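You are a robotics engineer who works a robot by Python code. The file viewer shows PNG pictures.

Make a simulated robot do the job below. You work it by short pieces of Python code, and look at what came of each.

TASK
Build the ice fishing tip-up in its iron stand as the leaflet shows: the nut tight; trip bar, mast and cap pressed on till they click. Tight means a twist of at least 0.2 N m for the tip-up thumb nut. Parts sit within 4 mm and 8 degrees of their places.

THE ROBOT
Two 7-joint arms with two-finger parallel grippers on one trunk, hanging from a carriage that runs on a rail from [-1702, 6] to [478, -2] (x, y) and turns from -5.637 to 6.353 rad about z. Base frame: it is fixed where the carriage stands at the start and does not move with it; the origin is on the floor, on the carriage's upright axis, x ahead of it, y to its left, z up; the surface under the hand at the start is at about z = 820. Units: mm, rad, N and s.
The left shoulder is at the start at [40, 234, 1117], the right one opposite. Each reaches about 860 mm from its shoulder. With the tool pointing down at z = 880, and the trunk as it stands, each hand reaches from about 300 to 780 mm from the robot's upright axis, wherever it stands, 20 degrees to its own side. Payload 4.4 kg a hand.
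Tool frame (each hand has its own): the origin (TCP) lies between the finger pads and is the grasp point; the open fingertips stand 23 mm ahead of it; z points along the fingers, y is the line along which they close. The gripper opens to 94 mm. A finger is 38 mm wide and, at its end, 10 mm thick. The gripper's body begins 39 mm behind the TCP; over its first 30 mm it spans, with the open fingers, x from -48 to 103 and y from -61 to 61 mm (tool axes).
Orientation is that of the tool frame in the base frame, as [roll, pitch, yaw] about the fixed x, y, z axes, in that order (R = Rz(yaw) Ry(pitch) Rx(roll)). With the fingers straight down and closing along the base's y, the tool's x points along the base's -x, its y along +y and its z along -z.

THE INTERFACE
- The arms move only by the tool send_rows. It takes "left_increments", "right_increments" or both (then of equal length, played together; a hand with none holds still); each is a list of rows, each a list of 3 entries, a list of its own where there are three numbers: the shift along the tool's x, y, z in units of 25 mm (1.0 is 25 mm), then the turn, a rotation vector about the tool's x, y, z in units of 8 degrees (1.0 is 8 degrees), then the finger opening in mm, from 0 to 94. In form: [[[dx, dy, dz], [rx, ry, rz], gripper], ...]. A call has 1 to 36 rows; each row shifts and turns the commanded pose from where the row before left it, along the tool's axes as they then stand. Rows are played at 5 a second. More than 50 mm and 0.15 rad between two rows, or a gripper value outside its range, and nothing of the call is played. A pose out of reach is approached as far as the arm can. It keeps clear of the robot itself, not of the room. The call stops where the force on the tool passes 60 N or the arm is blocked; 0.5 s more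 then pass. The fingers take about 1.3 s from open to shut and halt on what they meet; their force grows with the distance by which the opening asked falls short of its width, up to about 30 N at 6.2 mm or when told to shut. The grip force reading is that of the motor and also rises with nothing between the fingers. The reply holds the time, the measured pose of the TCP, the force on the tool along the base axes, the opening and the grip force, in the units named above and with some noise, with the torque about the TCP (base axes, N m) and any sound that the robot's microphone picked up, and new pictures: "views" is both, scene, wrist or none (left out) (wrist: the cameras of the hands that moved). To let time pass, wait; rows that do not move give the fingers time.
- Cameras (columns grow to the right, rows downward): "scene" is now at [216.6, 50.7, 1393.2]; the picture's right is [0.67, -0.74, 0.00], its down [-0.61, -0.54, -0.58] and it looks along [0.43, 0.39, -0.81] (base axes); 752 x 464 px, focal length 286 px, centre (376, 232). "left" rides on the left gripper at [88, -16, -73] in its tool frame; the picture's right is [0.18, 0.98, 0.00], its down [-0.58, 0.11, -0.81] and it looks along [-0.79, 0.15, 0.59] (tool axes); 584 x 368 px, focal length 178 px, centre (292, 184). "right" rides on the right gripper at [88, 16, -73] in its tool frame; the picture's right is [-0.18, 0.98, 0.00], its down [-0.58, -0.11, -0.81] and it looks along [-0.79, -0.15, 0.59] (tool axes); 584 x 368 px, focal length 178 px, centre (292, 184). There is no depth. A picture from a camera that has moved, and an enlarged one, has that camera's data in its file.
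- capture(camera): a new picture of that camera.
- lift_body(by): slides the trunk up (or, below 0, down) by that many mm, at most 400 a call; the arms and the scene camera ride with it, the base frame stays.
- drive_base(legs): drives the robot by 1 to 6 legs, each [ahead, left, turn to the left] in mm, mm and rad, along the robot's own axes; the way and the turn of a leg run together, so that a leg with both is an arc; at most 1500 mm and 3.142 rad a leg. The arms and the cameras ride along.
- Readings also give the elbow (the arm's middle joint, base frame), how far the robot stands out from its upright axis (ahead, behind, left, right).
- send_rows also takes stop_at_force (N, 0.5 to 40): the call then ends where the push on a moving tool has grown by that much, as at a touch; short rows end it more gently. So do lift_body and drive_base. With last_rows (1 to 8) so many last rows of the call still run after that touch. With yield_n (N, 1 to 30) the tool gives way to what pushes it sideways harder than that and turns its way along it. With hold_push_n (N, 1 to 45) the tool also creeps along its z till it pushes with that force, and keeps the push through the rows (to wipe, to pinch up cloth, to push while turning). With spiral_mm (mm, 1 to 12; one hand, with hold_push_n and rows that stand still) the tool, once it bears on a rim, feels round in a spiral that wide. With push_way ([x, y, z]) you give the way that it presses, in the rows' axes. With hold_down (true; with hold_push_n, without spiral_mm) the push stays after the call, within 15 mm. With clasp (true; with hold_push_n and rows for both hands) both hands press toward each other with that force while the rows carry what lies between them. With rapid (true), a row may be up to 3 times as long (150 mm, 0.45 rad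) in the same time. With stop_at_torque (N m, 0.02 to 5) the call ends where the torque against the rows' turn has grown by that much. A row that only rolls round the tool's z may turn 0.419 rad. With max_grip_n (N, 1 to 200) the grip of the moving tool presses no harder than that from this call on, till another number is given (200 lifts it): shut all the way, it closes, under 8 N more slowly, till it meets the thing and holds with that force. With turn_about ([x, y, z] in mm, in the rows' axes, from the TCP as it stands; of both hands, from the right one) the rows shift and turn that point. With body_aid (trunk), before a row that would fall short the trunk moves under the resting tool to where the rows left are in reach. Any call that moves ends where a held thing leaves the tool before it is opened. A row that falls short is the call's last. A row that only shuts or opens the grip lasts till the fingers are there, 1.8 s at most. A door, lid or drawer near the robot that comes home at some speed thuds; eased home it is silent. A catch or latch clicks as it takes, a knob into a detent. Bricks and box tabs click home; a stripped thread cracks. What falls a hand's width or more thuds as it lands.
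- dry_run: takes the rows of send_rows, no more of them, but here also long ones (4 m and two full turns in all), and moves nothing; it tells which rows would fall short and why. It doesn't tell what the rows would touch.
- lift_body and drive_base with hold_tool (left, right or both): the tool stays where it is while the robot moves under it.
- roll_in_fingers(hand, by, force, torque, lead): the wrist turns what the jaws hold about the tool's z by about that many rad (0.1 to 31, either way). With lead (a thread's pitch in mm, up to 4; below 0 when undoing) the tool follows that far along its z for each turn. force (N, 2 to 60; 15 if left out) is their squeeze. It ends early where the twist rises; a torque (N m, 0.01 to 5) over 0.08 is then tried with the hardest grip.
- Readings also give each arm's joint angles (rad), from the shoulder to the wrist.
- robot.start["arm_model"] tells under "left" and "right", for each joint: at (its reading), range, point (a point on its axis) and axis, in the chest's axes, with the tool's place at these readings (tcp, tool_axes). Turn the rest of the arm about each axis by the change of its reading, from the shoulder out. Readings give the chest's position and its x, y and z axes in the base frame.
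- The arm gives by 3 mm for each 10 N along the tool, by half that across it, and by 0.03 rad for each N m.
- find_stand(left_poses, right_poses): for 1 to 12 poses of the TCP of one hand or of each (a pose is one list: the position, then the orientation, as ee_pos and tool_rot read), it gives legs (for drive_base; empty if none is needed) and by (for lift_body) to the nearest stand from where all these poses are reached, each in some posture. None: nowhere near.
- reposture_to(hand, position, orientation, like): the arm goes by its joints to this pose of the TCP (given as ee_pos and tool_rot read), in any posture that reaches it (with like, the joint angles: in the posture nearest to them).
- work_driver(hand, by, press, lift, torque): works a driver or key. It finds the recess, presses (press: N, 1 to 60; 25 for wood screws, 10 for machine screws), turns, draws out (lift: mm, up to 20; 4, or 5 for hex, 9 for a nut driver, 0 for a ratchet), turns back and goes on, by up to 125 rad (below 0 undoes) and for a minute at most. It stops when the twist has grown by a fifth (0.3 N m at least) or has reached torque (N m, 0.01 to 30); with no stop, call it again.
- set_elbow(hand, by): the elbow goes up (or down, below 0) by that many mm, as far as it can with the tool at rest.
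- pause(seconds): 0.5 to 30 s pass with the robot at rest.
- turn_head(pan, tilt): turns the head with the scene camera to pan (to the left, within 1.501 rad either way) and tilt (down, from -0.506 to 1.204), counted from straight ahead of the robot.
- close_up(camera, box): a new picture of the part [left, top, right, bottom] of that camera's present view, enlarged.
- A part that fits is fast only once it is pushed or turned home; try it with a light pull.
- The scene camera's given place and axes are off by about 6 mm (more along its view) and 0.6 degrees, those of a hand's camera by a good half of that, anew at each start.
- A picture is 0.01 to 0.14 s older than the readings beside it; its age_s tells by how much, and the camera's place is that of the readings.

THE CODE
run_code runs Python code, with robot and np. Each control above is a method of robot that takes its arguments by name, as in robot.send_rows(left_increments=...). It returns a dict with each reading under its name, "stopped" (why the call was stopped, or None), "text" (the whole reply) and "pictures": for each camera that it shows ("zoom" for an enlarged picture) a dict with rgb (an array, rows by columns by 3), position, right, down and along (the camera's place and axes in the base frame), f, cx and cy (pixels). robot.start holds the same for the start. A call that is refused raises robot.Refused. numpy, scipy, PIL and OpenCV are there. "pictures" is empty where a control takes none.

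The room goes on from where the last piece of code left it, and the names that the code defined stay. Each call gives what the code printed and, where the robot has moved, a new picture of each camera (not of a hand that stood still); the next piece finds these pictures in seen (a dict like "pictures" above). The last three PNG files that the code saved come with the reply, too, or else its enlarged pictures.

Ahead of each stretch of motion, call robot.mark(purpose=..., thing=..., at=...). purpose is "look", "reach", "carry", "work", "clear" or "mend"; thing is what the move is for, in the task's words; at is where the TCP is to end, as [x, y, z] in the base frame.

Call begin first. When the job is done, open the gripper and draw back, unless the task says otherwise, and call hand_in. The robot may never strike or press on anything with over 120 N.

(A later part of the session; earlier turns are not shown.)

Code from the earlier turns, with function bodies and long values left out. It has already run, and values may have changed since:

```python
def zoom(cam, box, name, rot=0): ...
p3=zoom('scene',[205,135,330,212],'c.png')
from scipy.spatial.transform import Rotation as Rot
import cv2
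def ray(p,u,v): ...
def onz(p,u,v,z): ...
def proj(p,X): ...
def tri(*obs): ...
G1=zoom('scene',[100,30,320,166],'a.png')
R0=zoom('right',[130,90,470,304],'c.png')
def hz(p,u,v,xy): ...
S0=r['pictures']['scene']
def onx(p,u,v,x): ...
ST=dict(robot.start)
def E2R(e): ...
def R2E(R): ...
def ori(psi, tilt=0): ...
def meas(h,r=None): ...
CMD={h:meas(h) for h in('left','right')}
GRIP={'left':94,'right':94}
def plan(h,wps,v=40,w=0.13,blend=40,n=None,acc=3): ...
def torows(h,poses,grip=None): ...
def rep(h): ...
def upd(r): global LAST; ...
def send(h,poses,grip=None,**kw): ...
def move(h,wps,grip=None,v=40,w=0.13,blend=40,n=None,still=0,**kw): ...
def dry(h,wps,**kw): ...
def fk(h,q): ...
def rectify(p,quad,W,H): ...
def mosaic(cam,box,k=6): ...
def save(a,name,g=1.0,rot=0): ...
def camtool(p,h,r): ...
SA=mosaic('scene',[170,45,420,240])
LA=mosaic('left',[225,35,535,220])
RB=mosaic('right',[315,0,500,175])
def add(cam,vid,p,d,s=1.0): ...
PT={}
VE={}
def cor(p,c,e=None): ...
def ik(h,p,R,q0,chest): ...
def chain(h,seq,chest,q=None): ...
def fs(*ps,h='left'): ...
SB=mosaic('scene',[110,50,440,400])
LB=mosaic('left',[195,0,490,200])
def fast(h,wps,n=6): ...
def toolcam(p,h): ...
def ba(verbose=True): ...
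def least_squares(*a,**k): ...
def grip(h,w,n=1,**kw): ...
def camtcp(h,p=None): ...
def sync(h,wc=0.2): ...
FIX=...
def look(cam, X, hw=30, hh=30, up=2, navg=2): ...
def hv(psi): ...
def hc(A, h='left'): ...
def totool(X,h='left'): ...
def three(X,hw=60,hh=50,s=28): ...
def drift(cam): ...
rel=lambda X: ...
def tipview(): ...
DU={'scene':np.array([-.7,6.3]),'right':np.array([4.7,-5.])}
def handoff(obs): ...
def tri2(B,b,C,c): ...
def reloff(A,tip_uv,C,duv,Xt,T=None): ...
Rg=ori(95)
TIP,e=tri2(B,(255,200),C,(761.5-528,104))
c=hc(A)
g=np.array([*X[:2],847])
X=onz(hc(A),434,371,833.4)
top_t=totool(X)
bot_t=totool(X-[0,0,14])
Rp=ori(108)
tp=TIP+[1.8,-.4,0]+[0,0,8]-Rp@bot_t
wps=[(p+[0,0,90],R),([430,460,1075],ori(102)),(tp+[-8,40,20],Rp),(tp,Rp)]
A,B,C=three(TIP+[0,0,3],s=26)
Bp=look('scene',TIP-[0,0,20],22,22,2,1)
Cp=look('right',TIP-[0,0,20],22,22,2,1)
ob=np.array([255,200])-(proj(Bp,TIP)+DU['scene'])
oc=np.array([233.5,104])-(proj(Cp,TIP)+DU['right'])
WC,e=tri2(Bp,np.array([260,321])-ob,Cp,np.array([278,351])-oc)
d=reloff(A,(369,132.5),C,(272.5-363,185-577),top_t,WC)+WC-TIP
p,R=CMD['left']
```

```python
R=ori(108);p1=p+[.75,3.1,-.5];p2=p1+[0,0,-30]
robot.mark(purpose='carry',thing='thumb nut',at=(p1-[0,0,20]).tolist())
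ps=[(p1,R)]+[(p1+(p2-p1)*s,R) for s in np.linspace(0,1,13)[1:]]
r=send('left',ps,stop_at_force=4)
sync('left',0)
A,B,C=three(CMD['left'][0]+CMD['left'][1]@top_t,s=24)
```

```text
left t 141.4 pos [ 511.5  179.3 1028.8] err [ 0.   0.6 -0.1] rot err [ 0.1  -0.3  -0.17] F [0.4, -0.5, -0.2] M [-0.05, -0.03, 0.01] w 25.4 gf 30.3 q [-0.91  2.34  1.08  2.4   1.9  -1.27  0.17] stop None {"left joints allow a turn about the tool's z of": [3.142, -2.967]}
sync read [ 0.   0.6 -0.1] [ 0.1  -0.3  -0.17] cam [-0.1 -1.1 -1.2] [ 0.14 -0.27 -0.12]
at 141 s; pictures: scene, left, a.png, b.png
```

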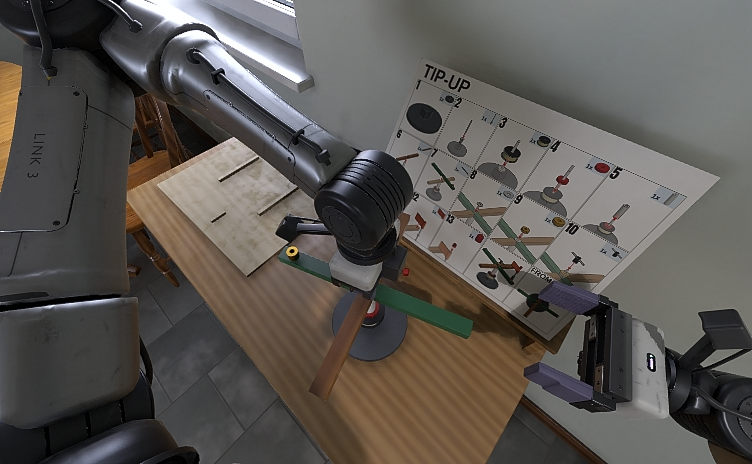

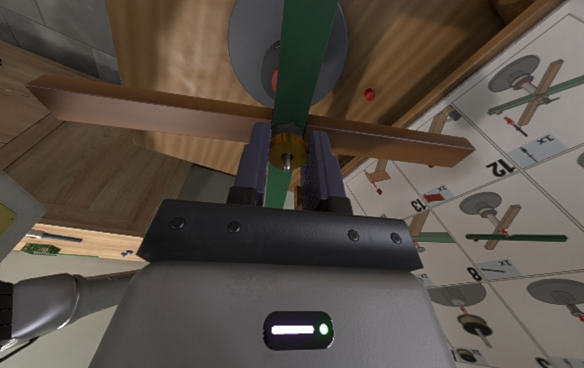

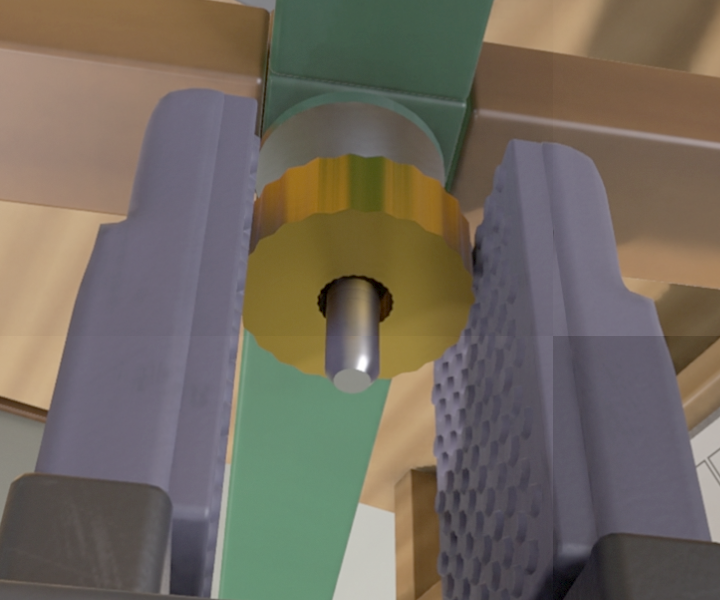

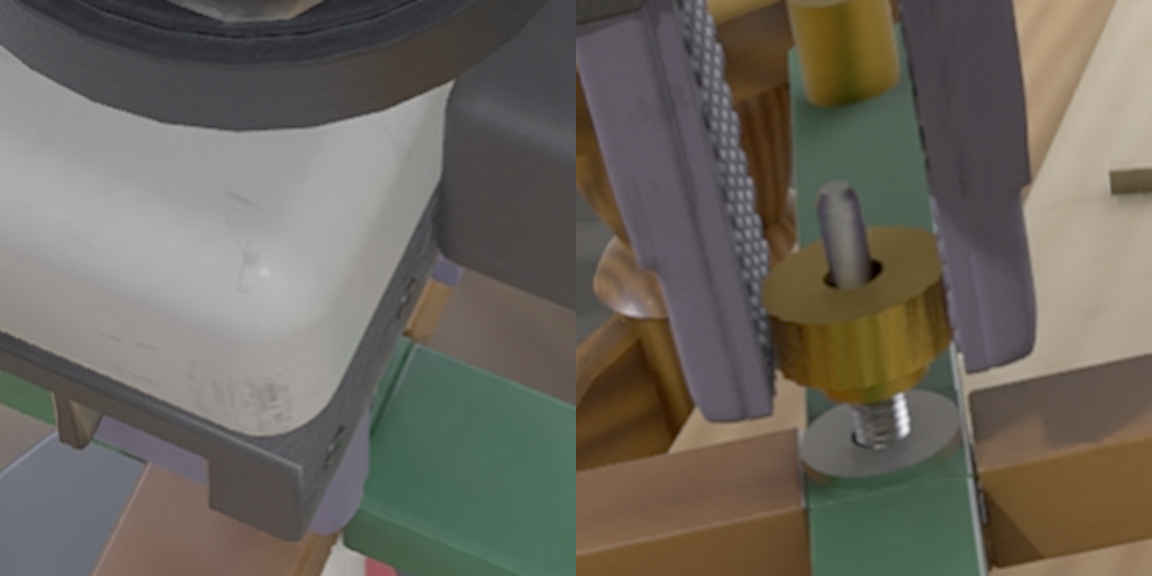

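```python
p,R=CMD['left'];p2=p+[0,0,-10]
robot.mark(purpose='carry',thing='thumb nut',at=(p-[0,0,5]).tolist())
r=send('left',[(p+(p2-p)*s,R) for s in np.linspace(0,1,9)[1:]],stop_at_force=4)
print(r['text'])
sync('left',0)
A,B,C=three(CMD['left'][0]+CMD['left'][1]@top_t,s=24)
```

```text
left t 142.9 pos [ 512.   178.8 1026.4] err [0.6 0.3 8.1] rot err [ 0.05  0.13 -0.03] F [-0.5, -0.9, 0.0] M [-0.02, 0.01, 0.01] w 25.4 gf 30.2 q [-0.91  2.34  1.08  2.4   1.89 -1.26  0.17] stop stopped in row 5 (left hand): the force on the tool changed by as much as was asked; the commanded pose now lies on the row's line, as far along as the tool got {"left joints allow a turn about the tool's z of": [3.142, -2.967], 'stopped in row 5 (left hand)': "the force on the tool changed by as much as was asked; the commanded pose now lies on the row's line, as far along as the tool got"}
time: 142.9
left_ee_pos: [512.0, 178.8, 1026.4]
left_tool_rot: [3.138, -0.002, 1.882]
left_ft_force: [-0.5, -0.9, 0.0]
left_moment: [-0.02, 0.01, 0.01]
left_gripper_width: 25.4
left_grip_force: 30.2
left_joint angles: [-0.909, 2.34, 1.079, 2.398, 1.888, -1.264, 0.173]
left_elbow: [437.4, 482.4, 1274.3]
right_ee_pos: [594.5, -49.2, 1060.1]
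right_tool_rot: [1.646, -1.566, -2.953]
right_ft_force: [-0.8, -0.5, 0.1]
right_moment: [-0.02, -0.02, 0.01]
right_gripper_width: 93.8
right_grip_force: 0.1
right_joint angles: [1.038, 0.768, -1.052, 2.004, -0.579, 0.771, -1.19]
right_elbow: [467.3, -473.3, 982.7]
left joints allow a turn about the tool's z of: [3.142, -2.967]
trunk travel left (down, up): [-334.0, 436.0]
robot x, y, heading: [171.1, -0.3, -0.004]
stands out: [525.0, 94.0, 562.0, 553.0]
chest position: [168.8, -0.8, 1117.2]
chest axes: [[1.0, 0.0038, 0.0], [-0.0038, 1.0, 0.0], [0.0, 0.0, 1.0]]
head pan, tilt: [0.731, 0.951]
stopped in row 5 (left hand): the force on the tool changed by as much as was asked; the commanded pose now lies on the row's line, as far along as the tool got
sync read [0. 0. 0.] [0. 0. 0.] cam [-1.2 -0.5 -1. ] [ 0.03 -0.05  0.13]
at 143 s; pictures: scene, a.png, b.png
```

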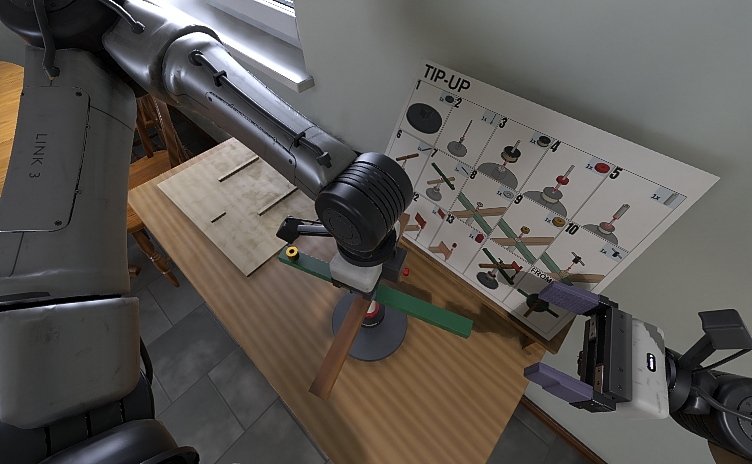

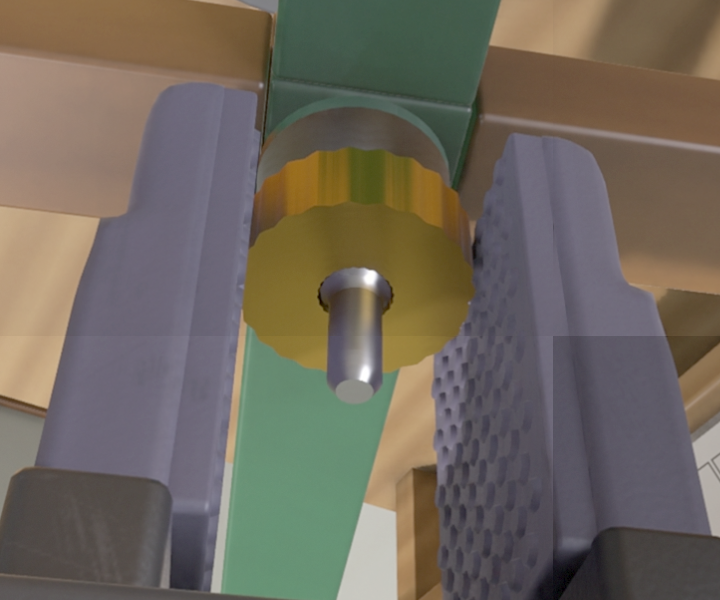

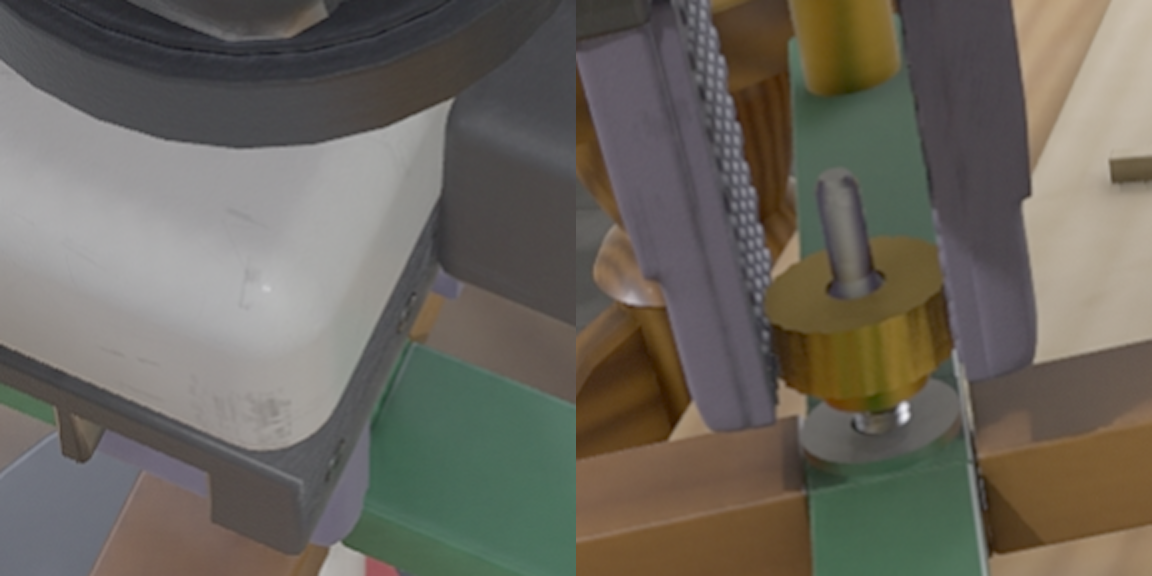

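```python
kk=1980/1874;s0=cor(S0,'scene',VE['s0']);s1=cor(SB,'scene',VE['s1'])
LBL=tri((s1,1445*kk,891*kk),(cor(SA,'scene',VE['s0']),1445,741),(cor(RB,'right',VE['r1']),887,497));LTL=tri((s0,472,28),(s1,1772*kk,39*kk));print(LBL,LTL)
SH=tri((s1,1398*kk,886*kk),(cor(SA,'scene',VE['s0']),1396,737),(cor(RB,'right',VE['r1']),840,490));print('shelf corner',SH)
print('foot',tri((s1,1468*kk,1038*kk),(cor(SA,'scene',VE['s0']),1441,899),(cor(RB,'right',VE['r1']),762,746)),onz(cor(SA,'scene',VE['s0']),1413,883,820))
G=look('scene',np.array([558,35,990]),30,26,2);G2=look('right',np.array([555,45,990]),40,26,2);save(np.hstack([G['rgb'],G2['rgb']]),'a.png',.6)
Rr=ori(109,90)@Rot.from_rotvec([0,0,np.pi/2]).as_matrix();gr=np.array([509.3,176.6,982])+150*hv(289)
sync('right',0)
fast('right',[(gr+50*hv(289),Rr),(gr,Rr)])
```

```text
(array([666.2285, 336.3155, 914.7045]), [0.4, 1.1, 1.3]) (array([ 823.3399,  340.986 , 1170.3804]), [0.1, 0.1])
shelf corner (array([659.9961, 356.2149, 907.9982]), [0.6, 0.6, 1.1])
foot (array([669.2672, 328.8392, 820.2355]), [0.7, 0.8, 0.3]) [669.5565 344.9279 820.    ]
sync read [1.2 0.2 0.4] [0. 0. 0.] cam [ 1.6  0.1 -0.5] [ 0.04 -0.13 -0.02]
every row is in reach
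at 143 s; pictures: scene, a.png
```

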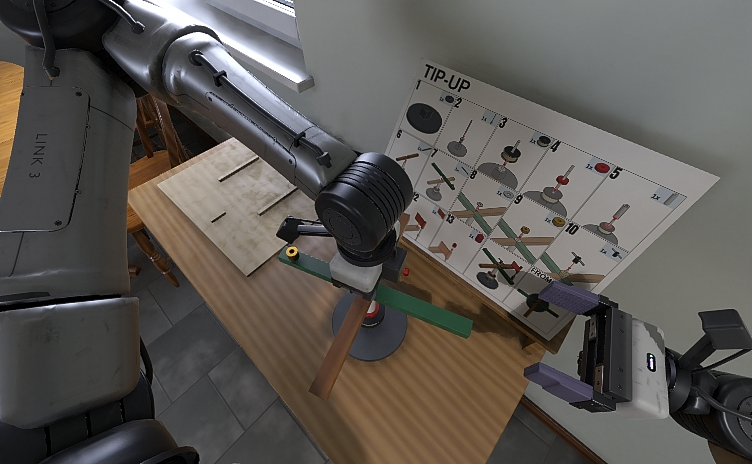

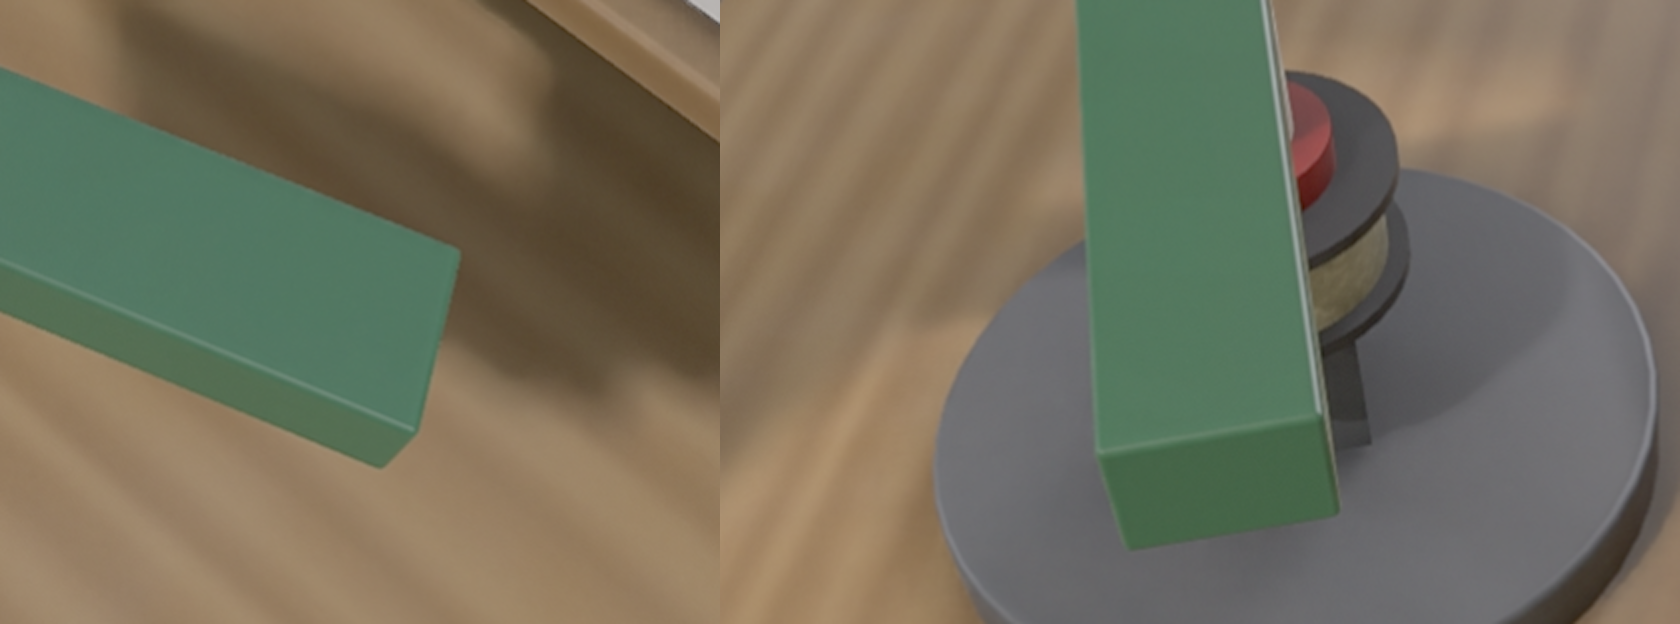

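```python
print(tri2(G,(416,432),G2,(1098-720,454)),tri2(G,(460,251),G2,(1321-720,415)))
def cambox(h,w=13,hh=13,d0=0,d1=24):
    t=toolcam(S0,h);return np.array([t['position']+a*w*t['right']+b*hh*t['down']-c*t['along'] for a in(-1,1) for b in(-1,1) for c in(d0,d1)])
def drawbox(P,pts,col=(255,0,0),im=None):
    im=np.ascontiguousarray(P['rgb']).astype(np.uint8).copy() if im is None else im;uv=[tuple(proj(P,x).astype(int).tolist()) for x in pts]
    for i in range(8):
        for b in(1,2,4):
            if not i&b: cv2.line(im,uv[i],uv[i|b],col,1)
    return im
V=[(cor(G1,'scene',VE['s0']),'left',meas('left',robot.start)),(cor(G2old:=None or p3,'scene') if False else None,None,None)]
V=[V[0]]
for h in('left','right'):
    p,R=CMD[h];V.append((look('scene',p+R@[85,0,-90],38,38,1,1),h,(p,R)))
def showcam(**k):
    ims=[]
    for P,h,(p,R) in V:
        im=drawbox(P,p+cambox(h,**k)@R.T);ims.append(cv2.resize(im[:456,:456],None,fx=1.3,fy=1.3))
    save(np.hstack(ims),'a.png',.55)
showcam()
```

```text
(array([549.9586,  22.7654, 990.4333]), [0.5, 0.5]) (array([572.036 ,  30.2067, 990.3495]), [0.2, 0.2])
at 143 s; pictures: a.png
```

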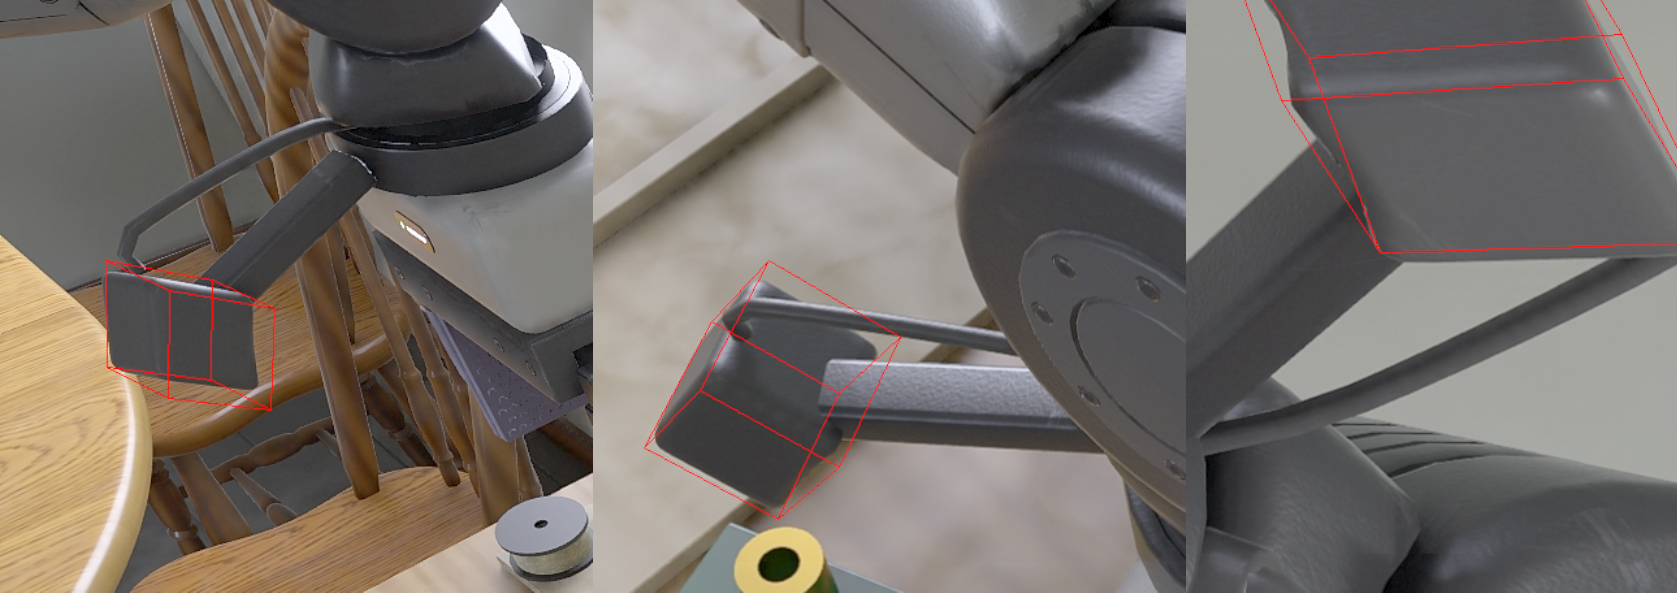

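```python
def boxpts(lo,hi,st=5):
    ax=[np.linspace(a,b,max(2,int(np.ceil((b-a)/st))+1)) for a,b in zip(lo,hi)];g=np.stack(np.meshgrid(*ax,indexing='ij'),-1).reshape(-1,3)
    return g[(np.isclose(g,lo)|np.isclose(g,hi)).any(1)]
def handpts(h,w=30):
    s=1 if h=='left' else -1;t=toolcam(S0,h);d={}
    f=np.vstack([boxpts([-19,w/2,3],[19,w/2+11.3,24]),boxpts([-19,w/2,-39],[19,w/2+15,3])]);d['finger']=np.vstack([f,f*[1,-1,1]])
    d['rail']=boxpts([-27,-51,-58],[27,51,-39]);d['body']=boxpts([-29,-46,-98],[29,46,-58]);d['box']=boxpts([-48,-19,-98],[-27,19,-54])
    a=np.linspace(0,6.28,40);d['flange']=np.vstack([np.c_[39*np.cos(a),39*np.sin(a),0*a+z] for z in(-96,-110)])
    sp=np.random.RandomState(0).randn(500,3);d['wrist']=sp/np.linalg.norm(sp,axis=1)[:,None]*56+[0,0,-162]
    c=boxpts([-13,-13,-24],[13,13,0],3);d['cam']=t['position']+c@np.array([t['right'],t['down'],t['along']])
    d['bracket']=np.vstack([np.array([36,-6*s,-102])+u*np.array([52,-10*s,12])+boxpts([-3,-7,-5],[3,7,5],7) for u in np.linspace(0,1,10)])
    return d
def obox(c,R,hs):
    c=np.array(c,float);hs=np.array(hs,float)
    def f(P):
        q=np.abs((P-c)@R)-hs;return np.linalg.norm(np.maximum(q,0),axis=1)+np.minimum(q.max(1),0)
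    return f
def cyl(xy,r,z0,z1):
    def f(P):
        q=np.c_[np.linalg.norm(P[:,:2]-xy[:2],axis=1)-r,np.abs(P[:,2]-(z0+z1)/2)-(z1-z0)/2];return np.linalg.norm(np.maximum(q,0),axis=1)+np.minimum(q.max(1),0)
    return f
Rz=lambda a:Rot.from_euler('z',a,degrees=True).as_matrix()
AX=np.array([510.5,177]);u=(LTL[0]-LBL[0])*[1,0,1];L=np.linalg.norm(u);u/=L;Rl=np.column_stack([u,[0,1,0],np.cross(u,[0,1,0])])
ENV={'table':lambda P:P[:,2]-820,'brown':obox([*AX,982],Rz(19),[160,12,8]),'green':obox([*AX,982],Rz(109),[160,12,8]),'stand':cyl(AX,76,820,837),'col':cyl(AX,30,820,903),'tube':cyl(AX,13,903,1035),
 'shelf':obox([760,128,899],np.eye(3),[100,229,9]),'foot':obox([765,337,860],np.eye(3),[96,9,40]),'leaf':obox(LBL[0]+u*L/2+[0,-206,0]-3*Rl[:,2],Rl,[L/2,211,3]),'board':obox([585,658,823.5],Rz(1.2),[190,210,3.5])}
def clear(h,p,R,w=30,n=4,skip=(('finger','table'),)):
    out=[]
    for a,P in HP(h,w).items():
        Q=p+P@R.T
        for b,f in ENV.items():
            if (a,b) not in skip: out.append((round(float(f(Q).min()),1),a,b))
    return sorted(out)[:n]
import functools;HP=functools.lru_cache(None)(handpts)
CAP=np.array([644.5,192,838.5]);res=[]
for h in('left','right'):
  for psi in range(0,360,5):
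    for t in(-40,-30,30,40,50,55,60,65,68,70,72):
        R=ori(psi,t);low=min((R@[s*19,0,24])[2] for s in(1,-1));low=min(low,(R@[-48,0,-54])[2]);hcn=(R@[-19*np.sign(t),0,24])@hv(psi)
        p=np.array([*CAP[:2],822-low])-hcn*hv(psi)
        c=clear(h,p,R,26,skip=(('finger','table'),('box','table')));res.append((c[0][0],h,psi,t,c[:3]))
for x in sorted(res,reverse=True)[:12]:print(x)
print([x for x in sorted(res,reverse=True) if x[1]=='right'][:3])
```

```text
(0.3, 'right', 55, 72, [(0.3, 'rail', 'stand'), (1.3, 'rail', 'shelf'), (4.3, 'body', 'stand')])
(0.3, 'left', 320, 72, [(0.3, 'rail', 'stand'), (2.6, 'box', 'stand'), (4.1, 'cam', 'brown')])
(0.3, 'left', 315, 72, [(0.3, 'rail', 'stand'), (4.3, 'body', 'stand'), (5.4, 'cam', 'brown')])
(0.3, 'left', 310, 72, [(0.3, 'rail', 'stand'), (4.3, 'body', 'stand'), (6.0, 'rail', 'shelf')])
(0.3, 'left', 305, 72, [(0.3, 'rail', 'stand'), (1.3, 'rail', 'shelf'), (4.3, 'body', 'stand')])
(0.3, 'left', 55, 72, [(0.3, 'rail', 'stand'), (1.3, 'rail', 'shelf'), (4.3, 'body', 'stand')])
(0.2, 'right', 305, 72, [(0.2, 'cam', 'brown'), (0.3, 'rail', 'stand'), (1.3, 'rail', 'shelf')])
(-0.0, 'right', 55, 68, [(-0.0, 'rail', 'shelf'), (1.2, 'rail', 'stand'), (6.2, 'box', 'stand')])
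(-0.0, 'left', 55, 68, [(-0.0, 'rail', 'shelf'), (1.2, 'rail', 'stand'), (6.2, 'box', 'stand')])
(-0.4, 'right', 55, 70, [(-0.4, 'rail', 'stand'), (1.6, 'rail', 'shelf'), (4.2, 'body', 'stand')])
(-0.4, 'left', 320, 70, [(-0.4, 'rail', 'stand'), (0.7, 'cam', 'brown'), (2.6, 'box', 'stand')])
(-0.4, 'left', 315, 70, [(-0.4, 'rail', 'stand'), (1.5, 'cam', 'brown'), (4.2, 'body', 'stand')])
[(0.3, 'right', 55, 72, [(0.3, 'rail', 'stand'), (1.3, 'rail', 'shelf'), (4.3, 'body', 'stand')]), (0.2, 'right', 305, 72, [(0.2, 'cam', 'brown'), (0.3, 'rail', 'stand'), (1.3, 'rail', 'shelf')]), (-0.0, 'right', 55, 68, [(-0.0, 'rail', 'shelf'), (1.2, 'rail', 'stand'), (6.2, 'box', 'stand')])]
at 143 s; pictures: none, as the robot has not moved
```

```python
rz=lambda a:Rot.from_rotvec([0,0,np.radians(a)]).as_matrix()
res=[]
for h,psis in(('left',range(285,325,5)),('right',range(45,95,5))):
  for psi in psis:
    for t in(62,66,70,73):
      for ro in(-15,-10,-5,0,5,10,15):
        R=ori(psi,t)@rz(ro);P=HP(h,24);low=min((P[k]@R.T)[:,2].min() for k in('finger','box','rail'));cn=R@[-19,0,24]
        p=np.array([*(CAP-cn)[:2],822.5-low])
        c=clear(h,p,R,24,skip=(('finger','table'),('box','table'),('rail','table')));res.append((c[0][0],h,psi,t,ro,round(float(p[2]+cn[2]),1),c[:3]))
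for x in sorted(res,reverse=True)[:10]:print(x)
c=cor(LB,'left',VE['l1']);FL=PT['flag'];fe=tri((c,312,924),(cor(LA,'left',VE['l0']),141,925));print(fe,FL,onz(c,312,924,858))
fa=np.degrees(np.arctan2(*(onz(c,312,924,858)-FL)[[1,0]]));print('flag az',fa)
res=[]
for psi in(fa,fa+180):
    for t in(-40,-20,0,20,40,60,70):
      for off in(0,10,20):
       for dz in(0,10,20):
        R=ori(psi,t);p=FL+off*hv(fa)+[0,0,-8+dz];c=clear('left',p,R,28);res.append((c[0][0],round(psi),t,off,dz,c[:2]))
for x in sorted(res,reverse=True)[:10]:print(x)
```

```text
(10.2, 'left', 310, 73, -15, 831.2, [(10.2, 'rail', 'shelf'), (10.7, 'box', 'stand'), (14.0, 'rail', 'stand')])
(9.5, 'left', 310, 70, -15, 828.2, [(9.5, 'rail', 'shelf'), (10.7, 'box', 'stand'), (14.0, 'body', 'shelf')])
(7.3, 'left', 310, 70, -10, 826.3, [(7.3, 'rail', 'shelf'), (9.4, 'rail', 'stand'), (10.3, 'cam', 'brown')])
(7.1, 'left', 310, 73, -10, 830.2, [(7.1, 'rail', 'shelf'), (10.1, 'rail', 'stand'), (12.8, 'box', 'stand')])
(6.8, 'left', 305, 73, -15, 831.2, [(6.8, 'rail', 'shelf'), (8.3, 'body', 'shelf'), (14.5, 'body', 'table')])
(5.6, 'left', 315, 73, -10, 830.2, [(5.6, 'box', 'stand'), (9.3, 'rail', 'stand'), (11.5, 'rail', 'shelf')])
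(5.6, 'left', 315, 70, -10, 826.3, [(5.6, 'box', 'stand'), (8.6, 'rail', 'stand'), (10.8, 'rail', 'shelf')])
(5.6, 'left', 305, 70, -15, 828.2, [(5.6, 'rail', 'shelf'), (6.5, 'body', 'shelf'), (13.1, 'cam', 'brown')])
(5.4, 'left', 315, 73, -5, 828.9, [(5.4, 'rail', 'stand'), (7.9, 'box', 'stand'), (8.8, 'body', 'stand')])
(5.4, 'left', 310, 73, -5, 828.9, [(5.4, 'rail', 'shelf'), (5.8, 'rail', 'stand'), (9.4, 'body', 'stand')])
(array([789.0471, 403.5386, 855.5551]), [0.4, 0.4]) [721.3408 388.7571 860.531 ] [786.6445 403.5298 858.    ]
flag az 12.746661771351569
(-1.9, 13, 0, 10, 20, [(-1.9, 'wrist', 'leaf'), (1.5, 'finger', 'shelf')])
(-2.1, 193, 0, 20, 20, [(-2.1, 'wrist', 'leaf'), (3.5, 'rail', 'shelf')])
(-2.4, 193, 0, 10, 20, [(-2.4, 'wrist', 'leaf'), (1.5, 'finger', 'shelf')])
(-2.9, 193, 0, 0, 20, [(-2.9, 'wrist', 'leaf'), (-2.3, 'body', 'leaf')])
(-2.9, 13, 0, 0, 20, [(-2.9, 'wrist', 'leaf'), (-2.3, 'body', 'leaf')])
(-3.0, 13, 0, 20, 20, [(-3.0, 'wrist', 'leaf'), (3.5, 'rail', 'shelf')])
(-4.6, 193, 70, 20, 0, [(-4.6, 'rail', 'shelf'), (1.1, 'body', 'shelf')])
(-6.0, 193, 20, 20, 20, [(-6.0, 'rail', 'shelf'), (4.8, 'finger', 'shelf')])
(-6.0, 13, -20, 20, 20, [(-6.0, 'rail', 'shelf'), (4.8, 'finger', 'shelf')])
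(-6.1, 193, 70, 10, 0, [(-6.1, 'rail', 'shelf'), (-1.1, 'body', 'shelf')])
at 143 s; pictures: none, as the robot has not moved
```

```python
Rr=ori(109,90)@rz(-90);gr=np.array([559.4,35.9,982.4])
fast('right',[(gr+55*hv(289),Rr),(gr,Rr)]);print(clear('right',gr+55*hv(289),Rr,44),clear('right',gr,Rr,44))
BR=look('right',[465,304,1006],16,16,2);BS=look('scene',[465,304,1006],16,16,2)
robot.mark(purpose='reach',thing='green bar',at=gr.tolist())
r=move('right',[(gr+55*hv(289),Rr),(gr,Rr)],grip=44,blend=15,v=30)
sync('right',0);FIXr=FIX.pop('right')
A=look('right',gr+[0,0,8],60,50,1,1);save(A,'a.png',.6,90);save(np.hstack([BS['rgb'],BR['rgb']]),'b.png',.6)
```

```text
every row is in reach
[(24.5, 'finger', 'green'), (36.8, 'body', 'shelf'), (37.5, 'box', 'leaf'), (40.4, 'body', 'leaf')] [(13.6, 'finger', 'green'), (28.3, 'rail', 'green'), (33.4, 'wrist', 'leaf'), (34.6, 'wrist', 'shelf')]
right t 146.6 pos [557.8  35.6 981.8] err [-1.6 -0.3 -0.6] rot err [-0.08 -0.15 -0.17] F [-0.1, 0.1, 0.4] M [0.02, 0.01, 0.0] w 43.9 gf 0.1 q [ 0.7   0.45 -0.87  1.98 -1.06  0.9  -2.57] stop None {"right joints allow a turn about the tool's z of": [6.283, -0.524]}
sync read [-1.6 -0.3 -0.6] [-0.08 -0.15 -0.17] cam [ 0.2 -0.8  1.1] [ 0.06 -0.06 -0.18]
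at 147 s; pictures: scene, right, a.png, b.png
```

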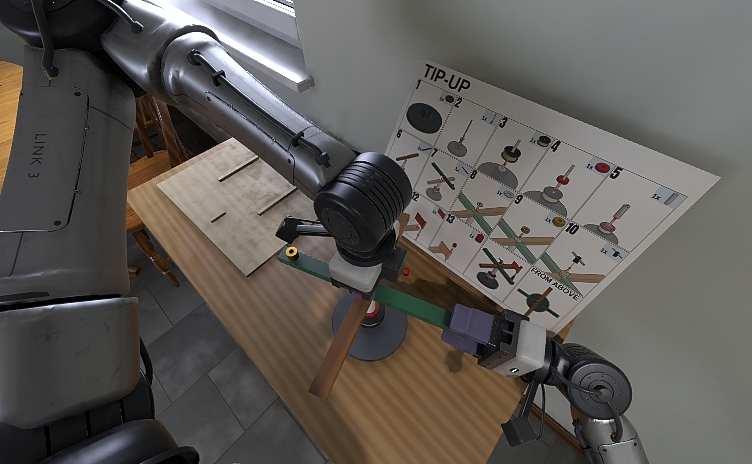

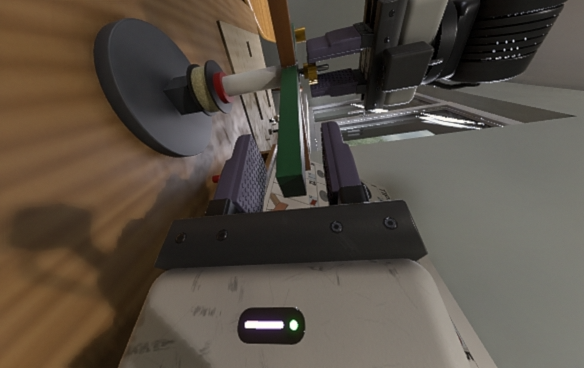

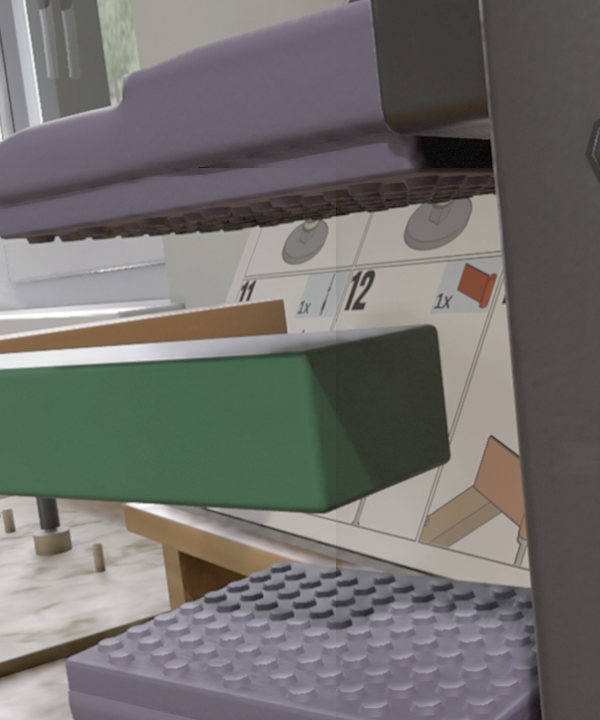

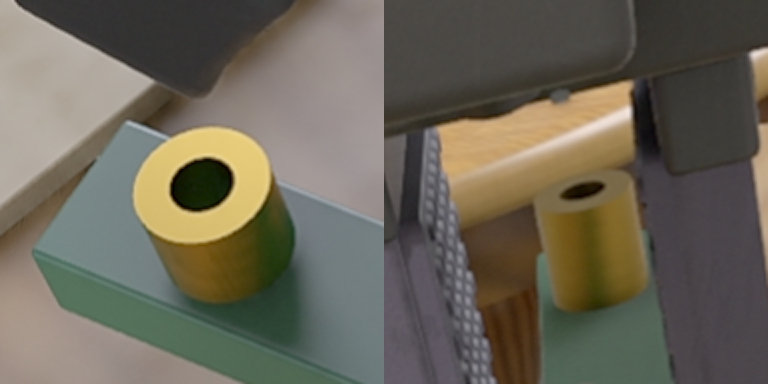

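```python
SOCK,e=tri2(BS,(202,184.5),BR,(583-384,190.5));print('socket',SOCK,e)
t=cor(toolcam(A,'right'),'right');a,b=onx(t,368,305,12),onx(t,207,328,12);print(a,b)
t2=cor(toolcam(R0,'right'),'right');sc=[onx(t2,u,v,26.3) for u,v in((87,255),(158,249),(355,236),(447,229))];print(sc)
yc=(a[1]+b[1])/2-np.mean(sc,0)[1];print('bar centre y',yc)
p,R=CMD['right'];assert abs(yc)<3
robot.mark(purpose='work',thing='green bar',at=(p+R[:,1]*yc).tolist())
r=send('right',[(p+R[:,1]*yc,R)]*3,0,max_grip_n=20)
print(ST['left_ft_force'])
def rview(X,name='c.png',hw=40,hh=30,up=2,g=.55):
    C=look('right',X,hw,hh,up);save(C,name,g,90);print('W',C['rgb'].shape[1]);return C
C=rview(TIP-[0,0,35])
```

```text
socket [ 466.6967  304.7225 1005.796 ] [0.5, 0.5]
[ 12.       8.7676 -10.2823] [ 12.      -6.7289 -10.7813]
[array([ 26.3   , -41.1574, -48.5756]), array([ 26.3   , -22.858 , -48.3587]), array([ 26.3   ,  21.7692, -48.6289]), array([ 26.3   ,  39.9247, -48.5443])]
bar centre y 1.5997486206731013
right t 147.6 pos [558.7  34.9 985.1] err [-0.  -0.5  0.9] rot err [-0.07 -0.04  0.06] F [-0.2, -0.2, -0.3] M [-0.03, 0.03, -0.01] w 21.7 gf 0.1 q [ 0.7   0.45 -0.87  1.98 -1.06  0.89 -2.56] stop None {'left_mean force': [-0.01, -0.47, -0.13], 'right_mean force': [0.11, 0.02, 0.14], "right joints allow a turn about the tool's z of": [6.283, -0.524]}
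[0.5, -1.4, 0.5]
W 960
at 148 s; pictures: scene, right, c.png
```

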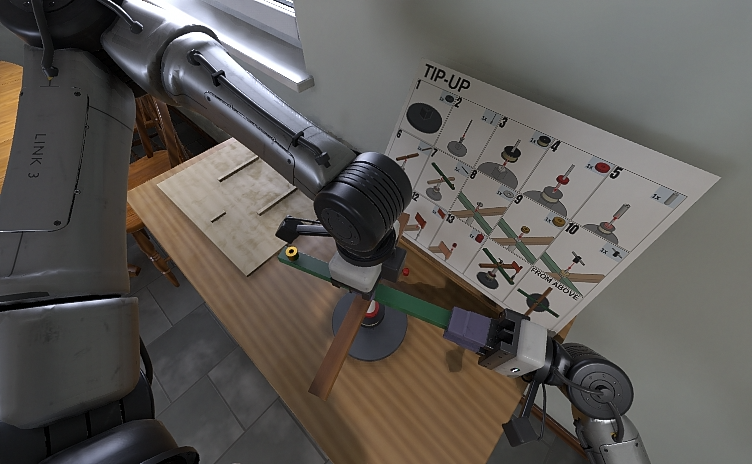

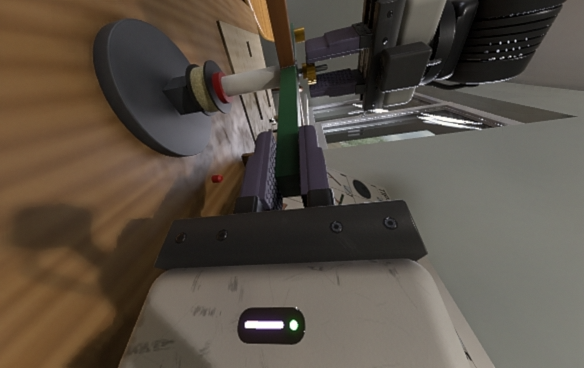

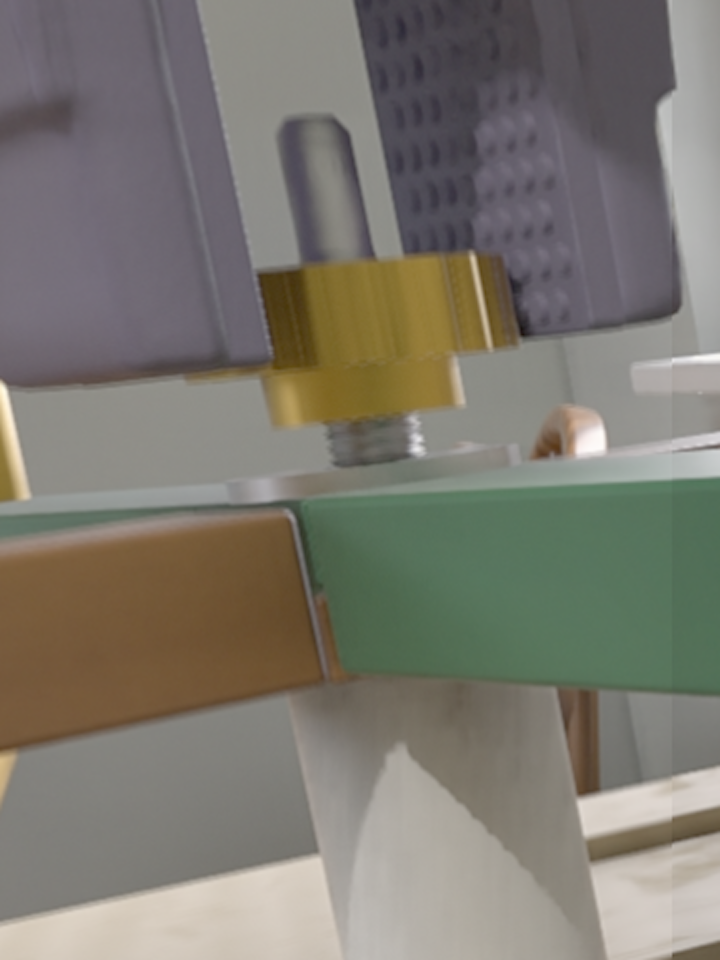

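```python
p,R=CMD['left']
robot.mark(purpose='work',thing='thumb nut',at=(p-[0,0,4.3]).tolist())
r=upd(robot.roll_in_fingers(hand='left',by=30,force=15,torque=0.3,lead=1.25));print(r['text'])
CMD['left']=meas('left')
C=rview(TIP-[0,0,35])
```

```text
time: 214.5
left_ee_pos: [511.7, 178.1, 1020.8]
left_tool_rot: [3.138, -0.019, 0.988]
left_ft_force: [-0.7, 0.4, 0.0]
left_mean force: [-0.86, 0.57, 0.13]
left_moment: [-0.03, 0.0, 0.02]
left_gripper_width: 40.1
left_grip_force: 0.1
left_joint angles: [-0.693, 2.475, 0.805, 2.403, 1.951, -1.04, -0.789]
left_elbow: [423.2, 447.3, 1340.3]
right_ee_pos: [558.3, 35.8, 984.5]
right_tool_rot: [1.578, 0.0, -2.813]
right_ft_force: [-0.2, 1.2, -0.5]
right_mean force: [0.46, 1.13, -0.29]
right_moment: [-0.3, -0.1, -0.01]
right_gripper_width: 15.7
right_grip_force: 18.3
right_joint angles: [0.705, 0.454, -0.869, 1.984, -1.068, 0.892, -2.557]
right_elbow: [450.6, -375.8, 863.3]
trunk travel left (down, up): [-333.0, 437.0]
robot x, y, heading: [171.2, -0.3, -0.004]
stands out: [504.0, 94.0, 529.0, 455.0]
chest position: [168.6, -0.7, 1116.6]
chest axes: [[1.0, 0.0038, -0.0002], [-0.0038, 1.0, 0.0001], [0.0002, -0.0001, 1.0]]
head pan, tilt: [0.731, 0.951]
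fingers rolled: 25.517
strokes: 11
stopped: it turns too hard, or the strokes slip, at about 0.25 N m
W 960
at 215 s; pictures: scene, left, c.png
```

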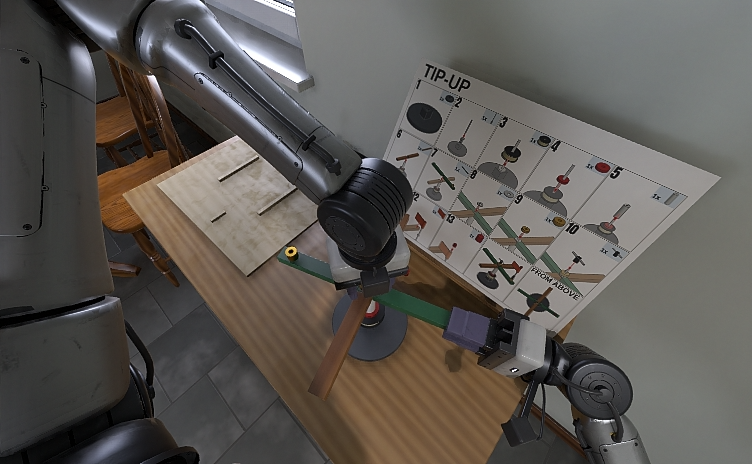

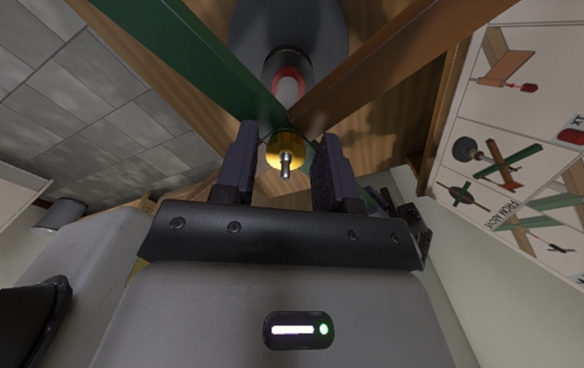

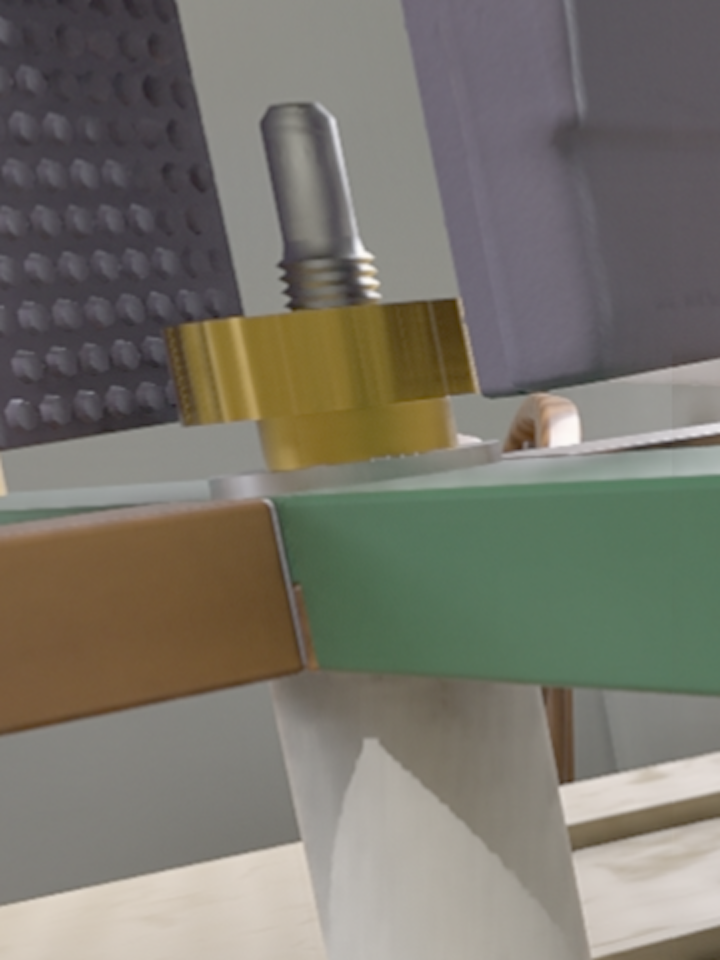

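```python
GRIP['left']=40;p,R=sync('left',0)
robot.mark(purpose='work',thing='thumb nut',at=p.tolist())
r=grip('left',0,2,max_grip_n=200)
r=send('left',[(p,R@rz(1.5*(i+1))) for i in range(14)],stop_at_torque=0.32)
print(ST['right_ft_force'],ST['right_moment'])
```

```text
sync read [0. 0. 0.] [0. 0. 0.] cam [-0.  -0.6 -1.1] [ 0.08  0.08 -0.05]
left t 215.7 pos [ 511.2  178.5 1020.6] err [-0.5  0.7  0.3] rot err [ 0.02  0.06 -0.09] F [-1.7, 0.7, 0.8] M [0.03, 0.02, 0.01] w 25.5 gf 30.8 q [-0.69  2.48  0.8   2.4   1.95 -1.04 -0.79] stop None {'left_mean force': [-0.46, 0.54, -0.24], 'right_mean force': [0.08, 1.03, 0.11], "left joints allow a turn about the tool's z of": [2.269, -3.84]}
left t 219.7 pos [ 511.3  178.6 1020.7] err [-0.4  0.8  0.4] rot err [-0.11 -0.02  0.52] F [-0.1, 0.1, 0.3] M [-0.01, -0.07, 0.32] w 25.5 gf 29.9 q [-0.77  2.42  0.9   2.4   1.91 -1.12 -1.11] stop None {"left joints allow a turn about the tool's z of": [1.92, -4.189]}
[-0.3, 0.6, -0.6] [-0.3, -0.08, -0.12]
at 220 s; pictures: scene, left
```

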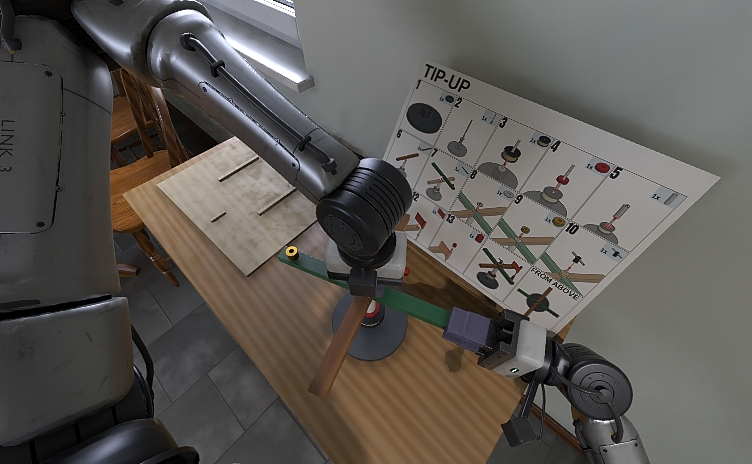

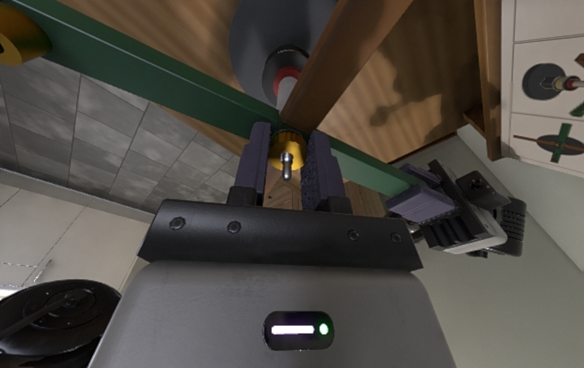

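```python
M0=np.array([716.2,641.3]);TB=np.array([686.8,689.3,848.5])
ENV.update(mast=cyl(M0,2.6,827,962),mcol=cyl(M0,6.5,907,912),mfoot=cyl(M0,6.5,827,874),mhold=cyl(M0,12,827,841),peg2=cyl(np.array([715.5,731.2]),3,827,844),shold=cyl(np.array([712.6,811.5]),18,827,848))
res=[]
for psi in(57,62,66,69):
  for t in(-10,0,5,10):
    for sh in(4,7,10):
        R=ori(psi,t);p=np.array([*TB[:2],838])-R@[-sh,0,16];c=clear('left',p,R,26,skip=(('finger','table'),('finger','board')));res.append((c[0][0],psi,t,sh,c[:2]))
for x in sorted(res,reverse=True)[:20]:print(x)
p,R=CMD['left'];Rg=ori(66);g=np.array([*TB[:2],854.5])+8*hv(66)
fast('left',[(p+[0,0,70],R),(g+[-40,0,170],Rg),(g,Rg),(g+[-40,0,170],Rg),(TIP+[0,0,40],ori(118)),(TIP+[0,0,10],ori(118))])
```

```text
(17.3, 69, -10, 7, [(17.3, 'finger', 'mhold'), (18.7, 'finger', 'peg2')])
(16.8, 66, -10, 7, [(16.8, 'body', 'mcol'), (16.9, 'finger', 'mhold')])
(16.6, 66, -10, 10, [(16.6, 'finger', 'peg2'), (18.9, 'finger', 'mhold')])
(16.5, 62, -10, 10, [(16.5, 'body', 'mcol'), (16.8, 'rail', 'mcol')])
(15.7, 69, -10, 10, [(15.7, 'finger', 'peg2'), (19.5, 'finger', 'mhold')])
(15.2, 69, -10, 4, [(15.2, 'finger', 'mhold'), (16.4, 'body', 'mcol')])
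(14.0, 66, -10, 4, [(14.0, 'body', 'mcol'), (14.0, 'rail', 'mcol')])
(13.7, 62, -10, 7, [(13.7, 'body', 'mcol'), (13.9, 'rail', 'mcol')])
(12.5, 57, -10, 10, [(12.5, 'rail', 'mcol'), (12.7, 'body', 'mcol')])
(10.9, 62, -10, 4, [(10.9, 'rail', 'mcol'), (11.0, 'body', 'mcol')])
(9.5, 57, -10, 7, [(9.5, 'rail', 'mcol'), (10.0, 'body', 'mcol')])
(8.8, 69, 0, 10, [(8.8, 'body', 'mcol'), (10.8, 'rail', 'mcol')])
(6.5, 57, -10, 4, [(6.5, 'rail', 'mcol'), (7.6, 'body', 'mcol')])
(6.4, 66, 0, 10, [(6.4, 'body', 'mcol'), (8.4, 'rail', 'mcol')])
(5.8, 69, 0, 7, [(5.8, 'body', 'mcol'), (7.9, 'rail', 'mcol')])
(3.4, 66, 0, 7, [(3.4, 'body', 'mcol'), (5.4, 'rail', 'mcol')])
(3.4, 62, 0, 10, [(3.4, 'body', 'mcol'), (5.3, 'rail', 'mcol')])
(2.9, 69, 0, 4, [(2.9, 'body', 'mcol'), (4.9, 'rail', 'mcol')])
(2.5, 69, 5, 10, [(2.5, 'body', 'mcol'), (3.0, 'body', 'mast')])
(0.6, 57, 0, 10, [(0.6, 'body', 'mcol'), (0.7, 'rail', 'mcol')])
left hand would fall short: row 17, 18 (row 17: joint 1 at its end (1 is at the shoulder); short by 5.0 mm and 0.0 rad; another posture of the arm reaches the last pose; with body_aid the robot looks for a place from which the rows are in reach)
at 220 s; pictures: scene
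```

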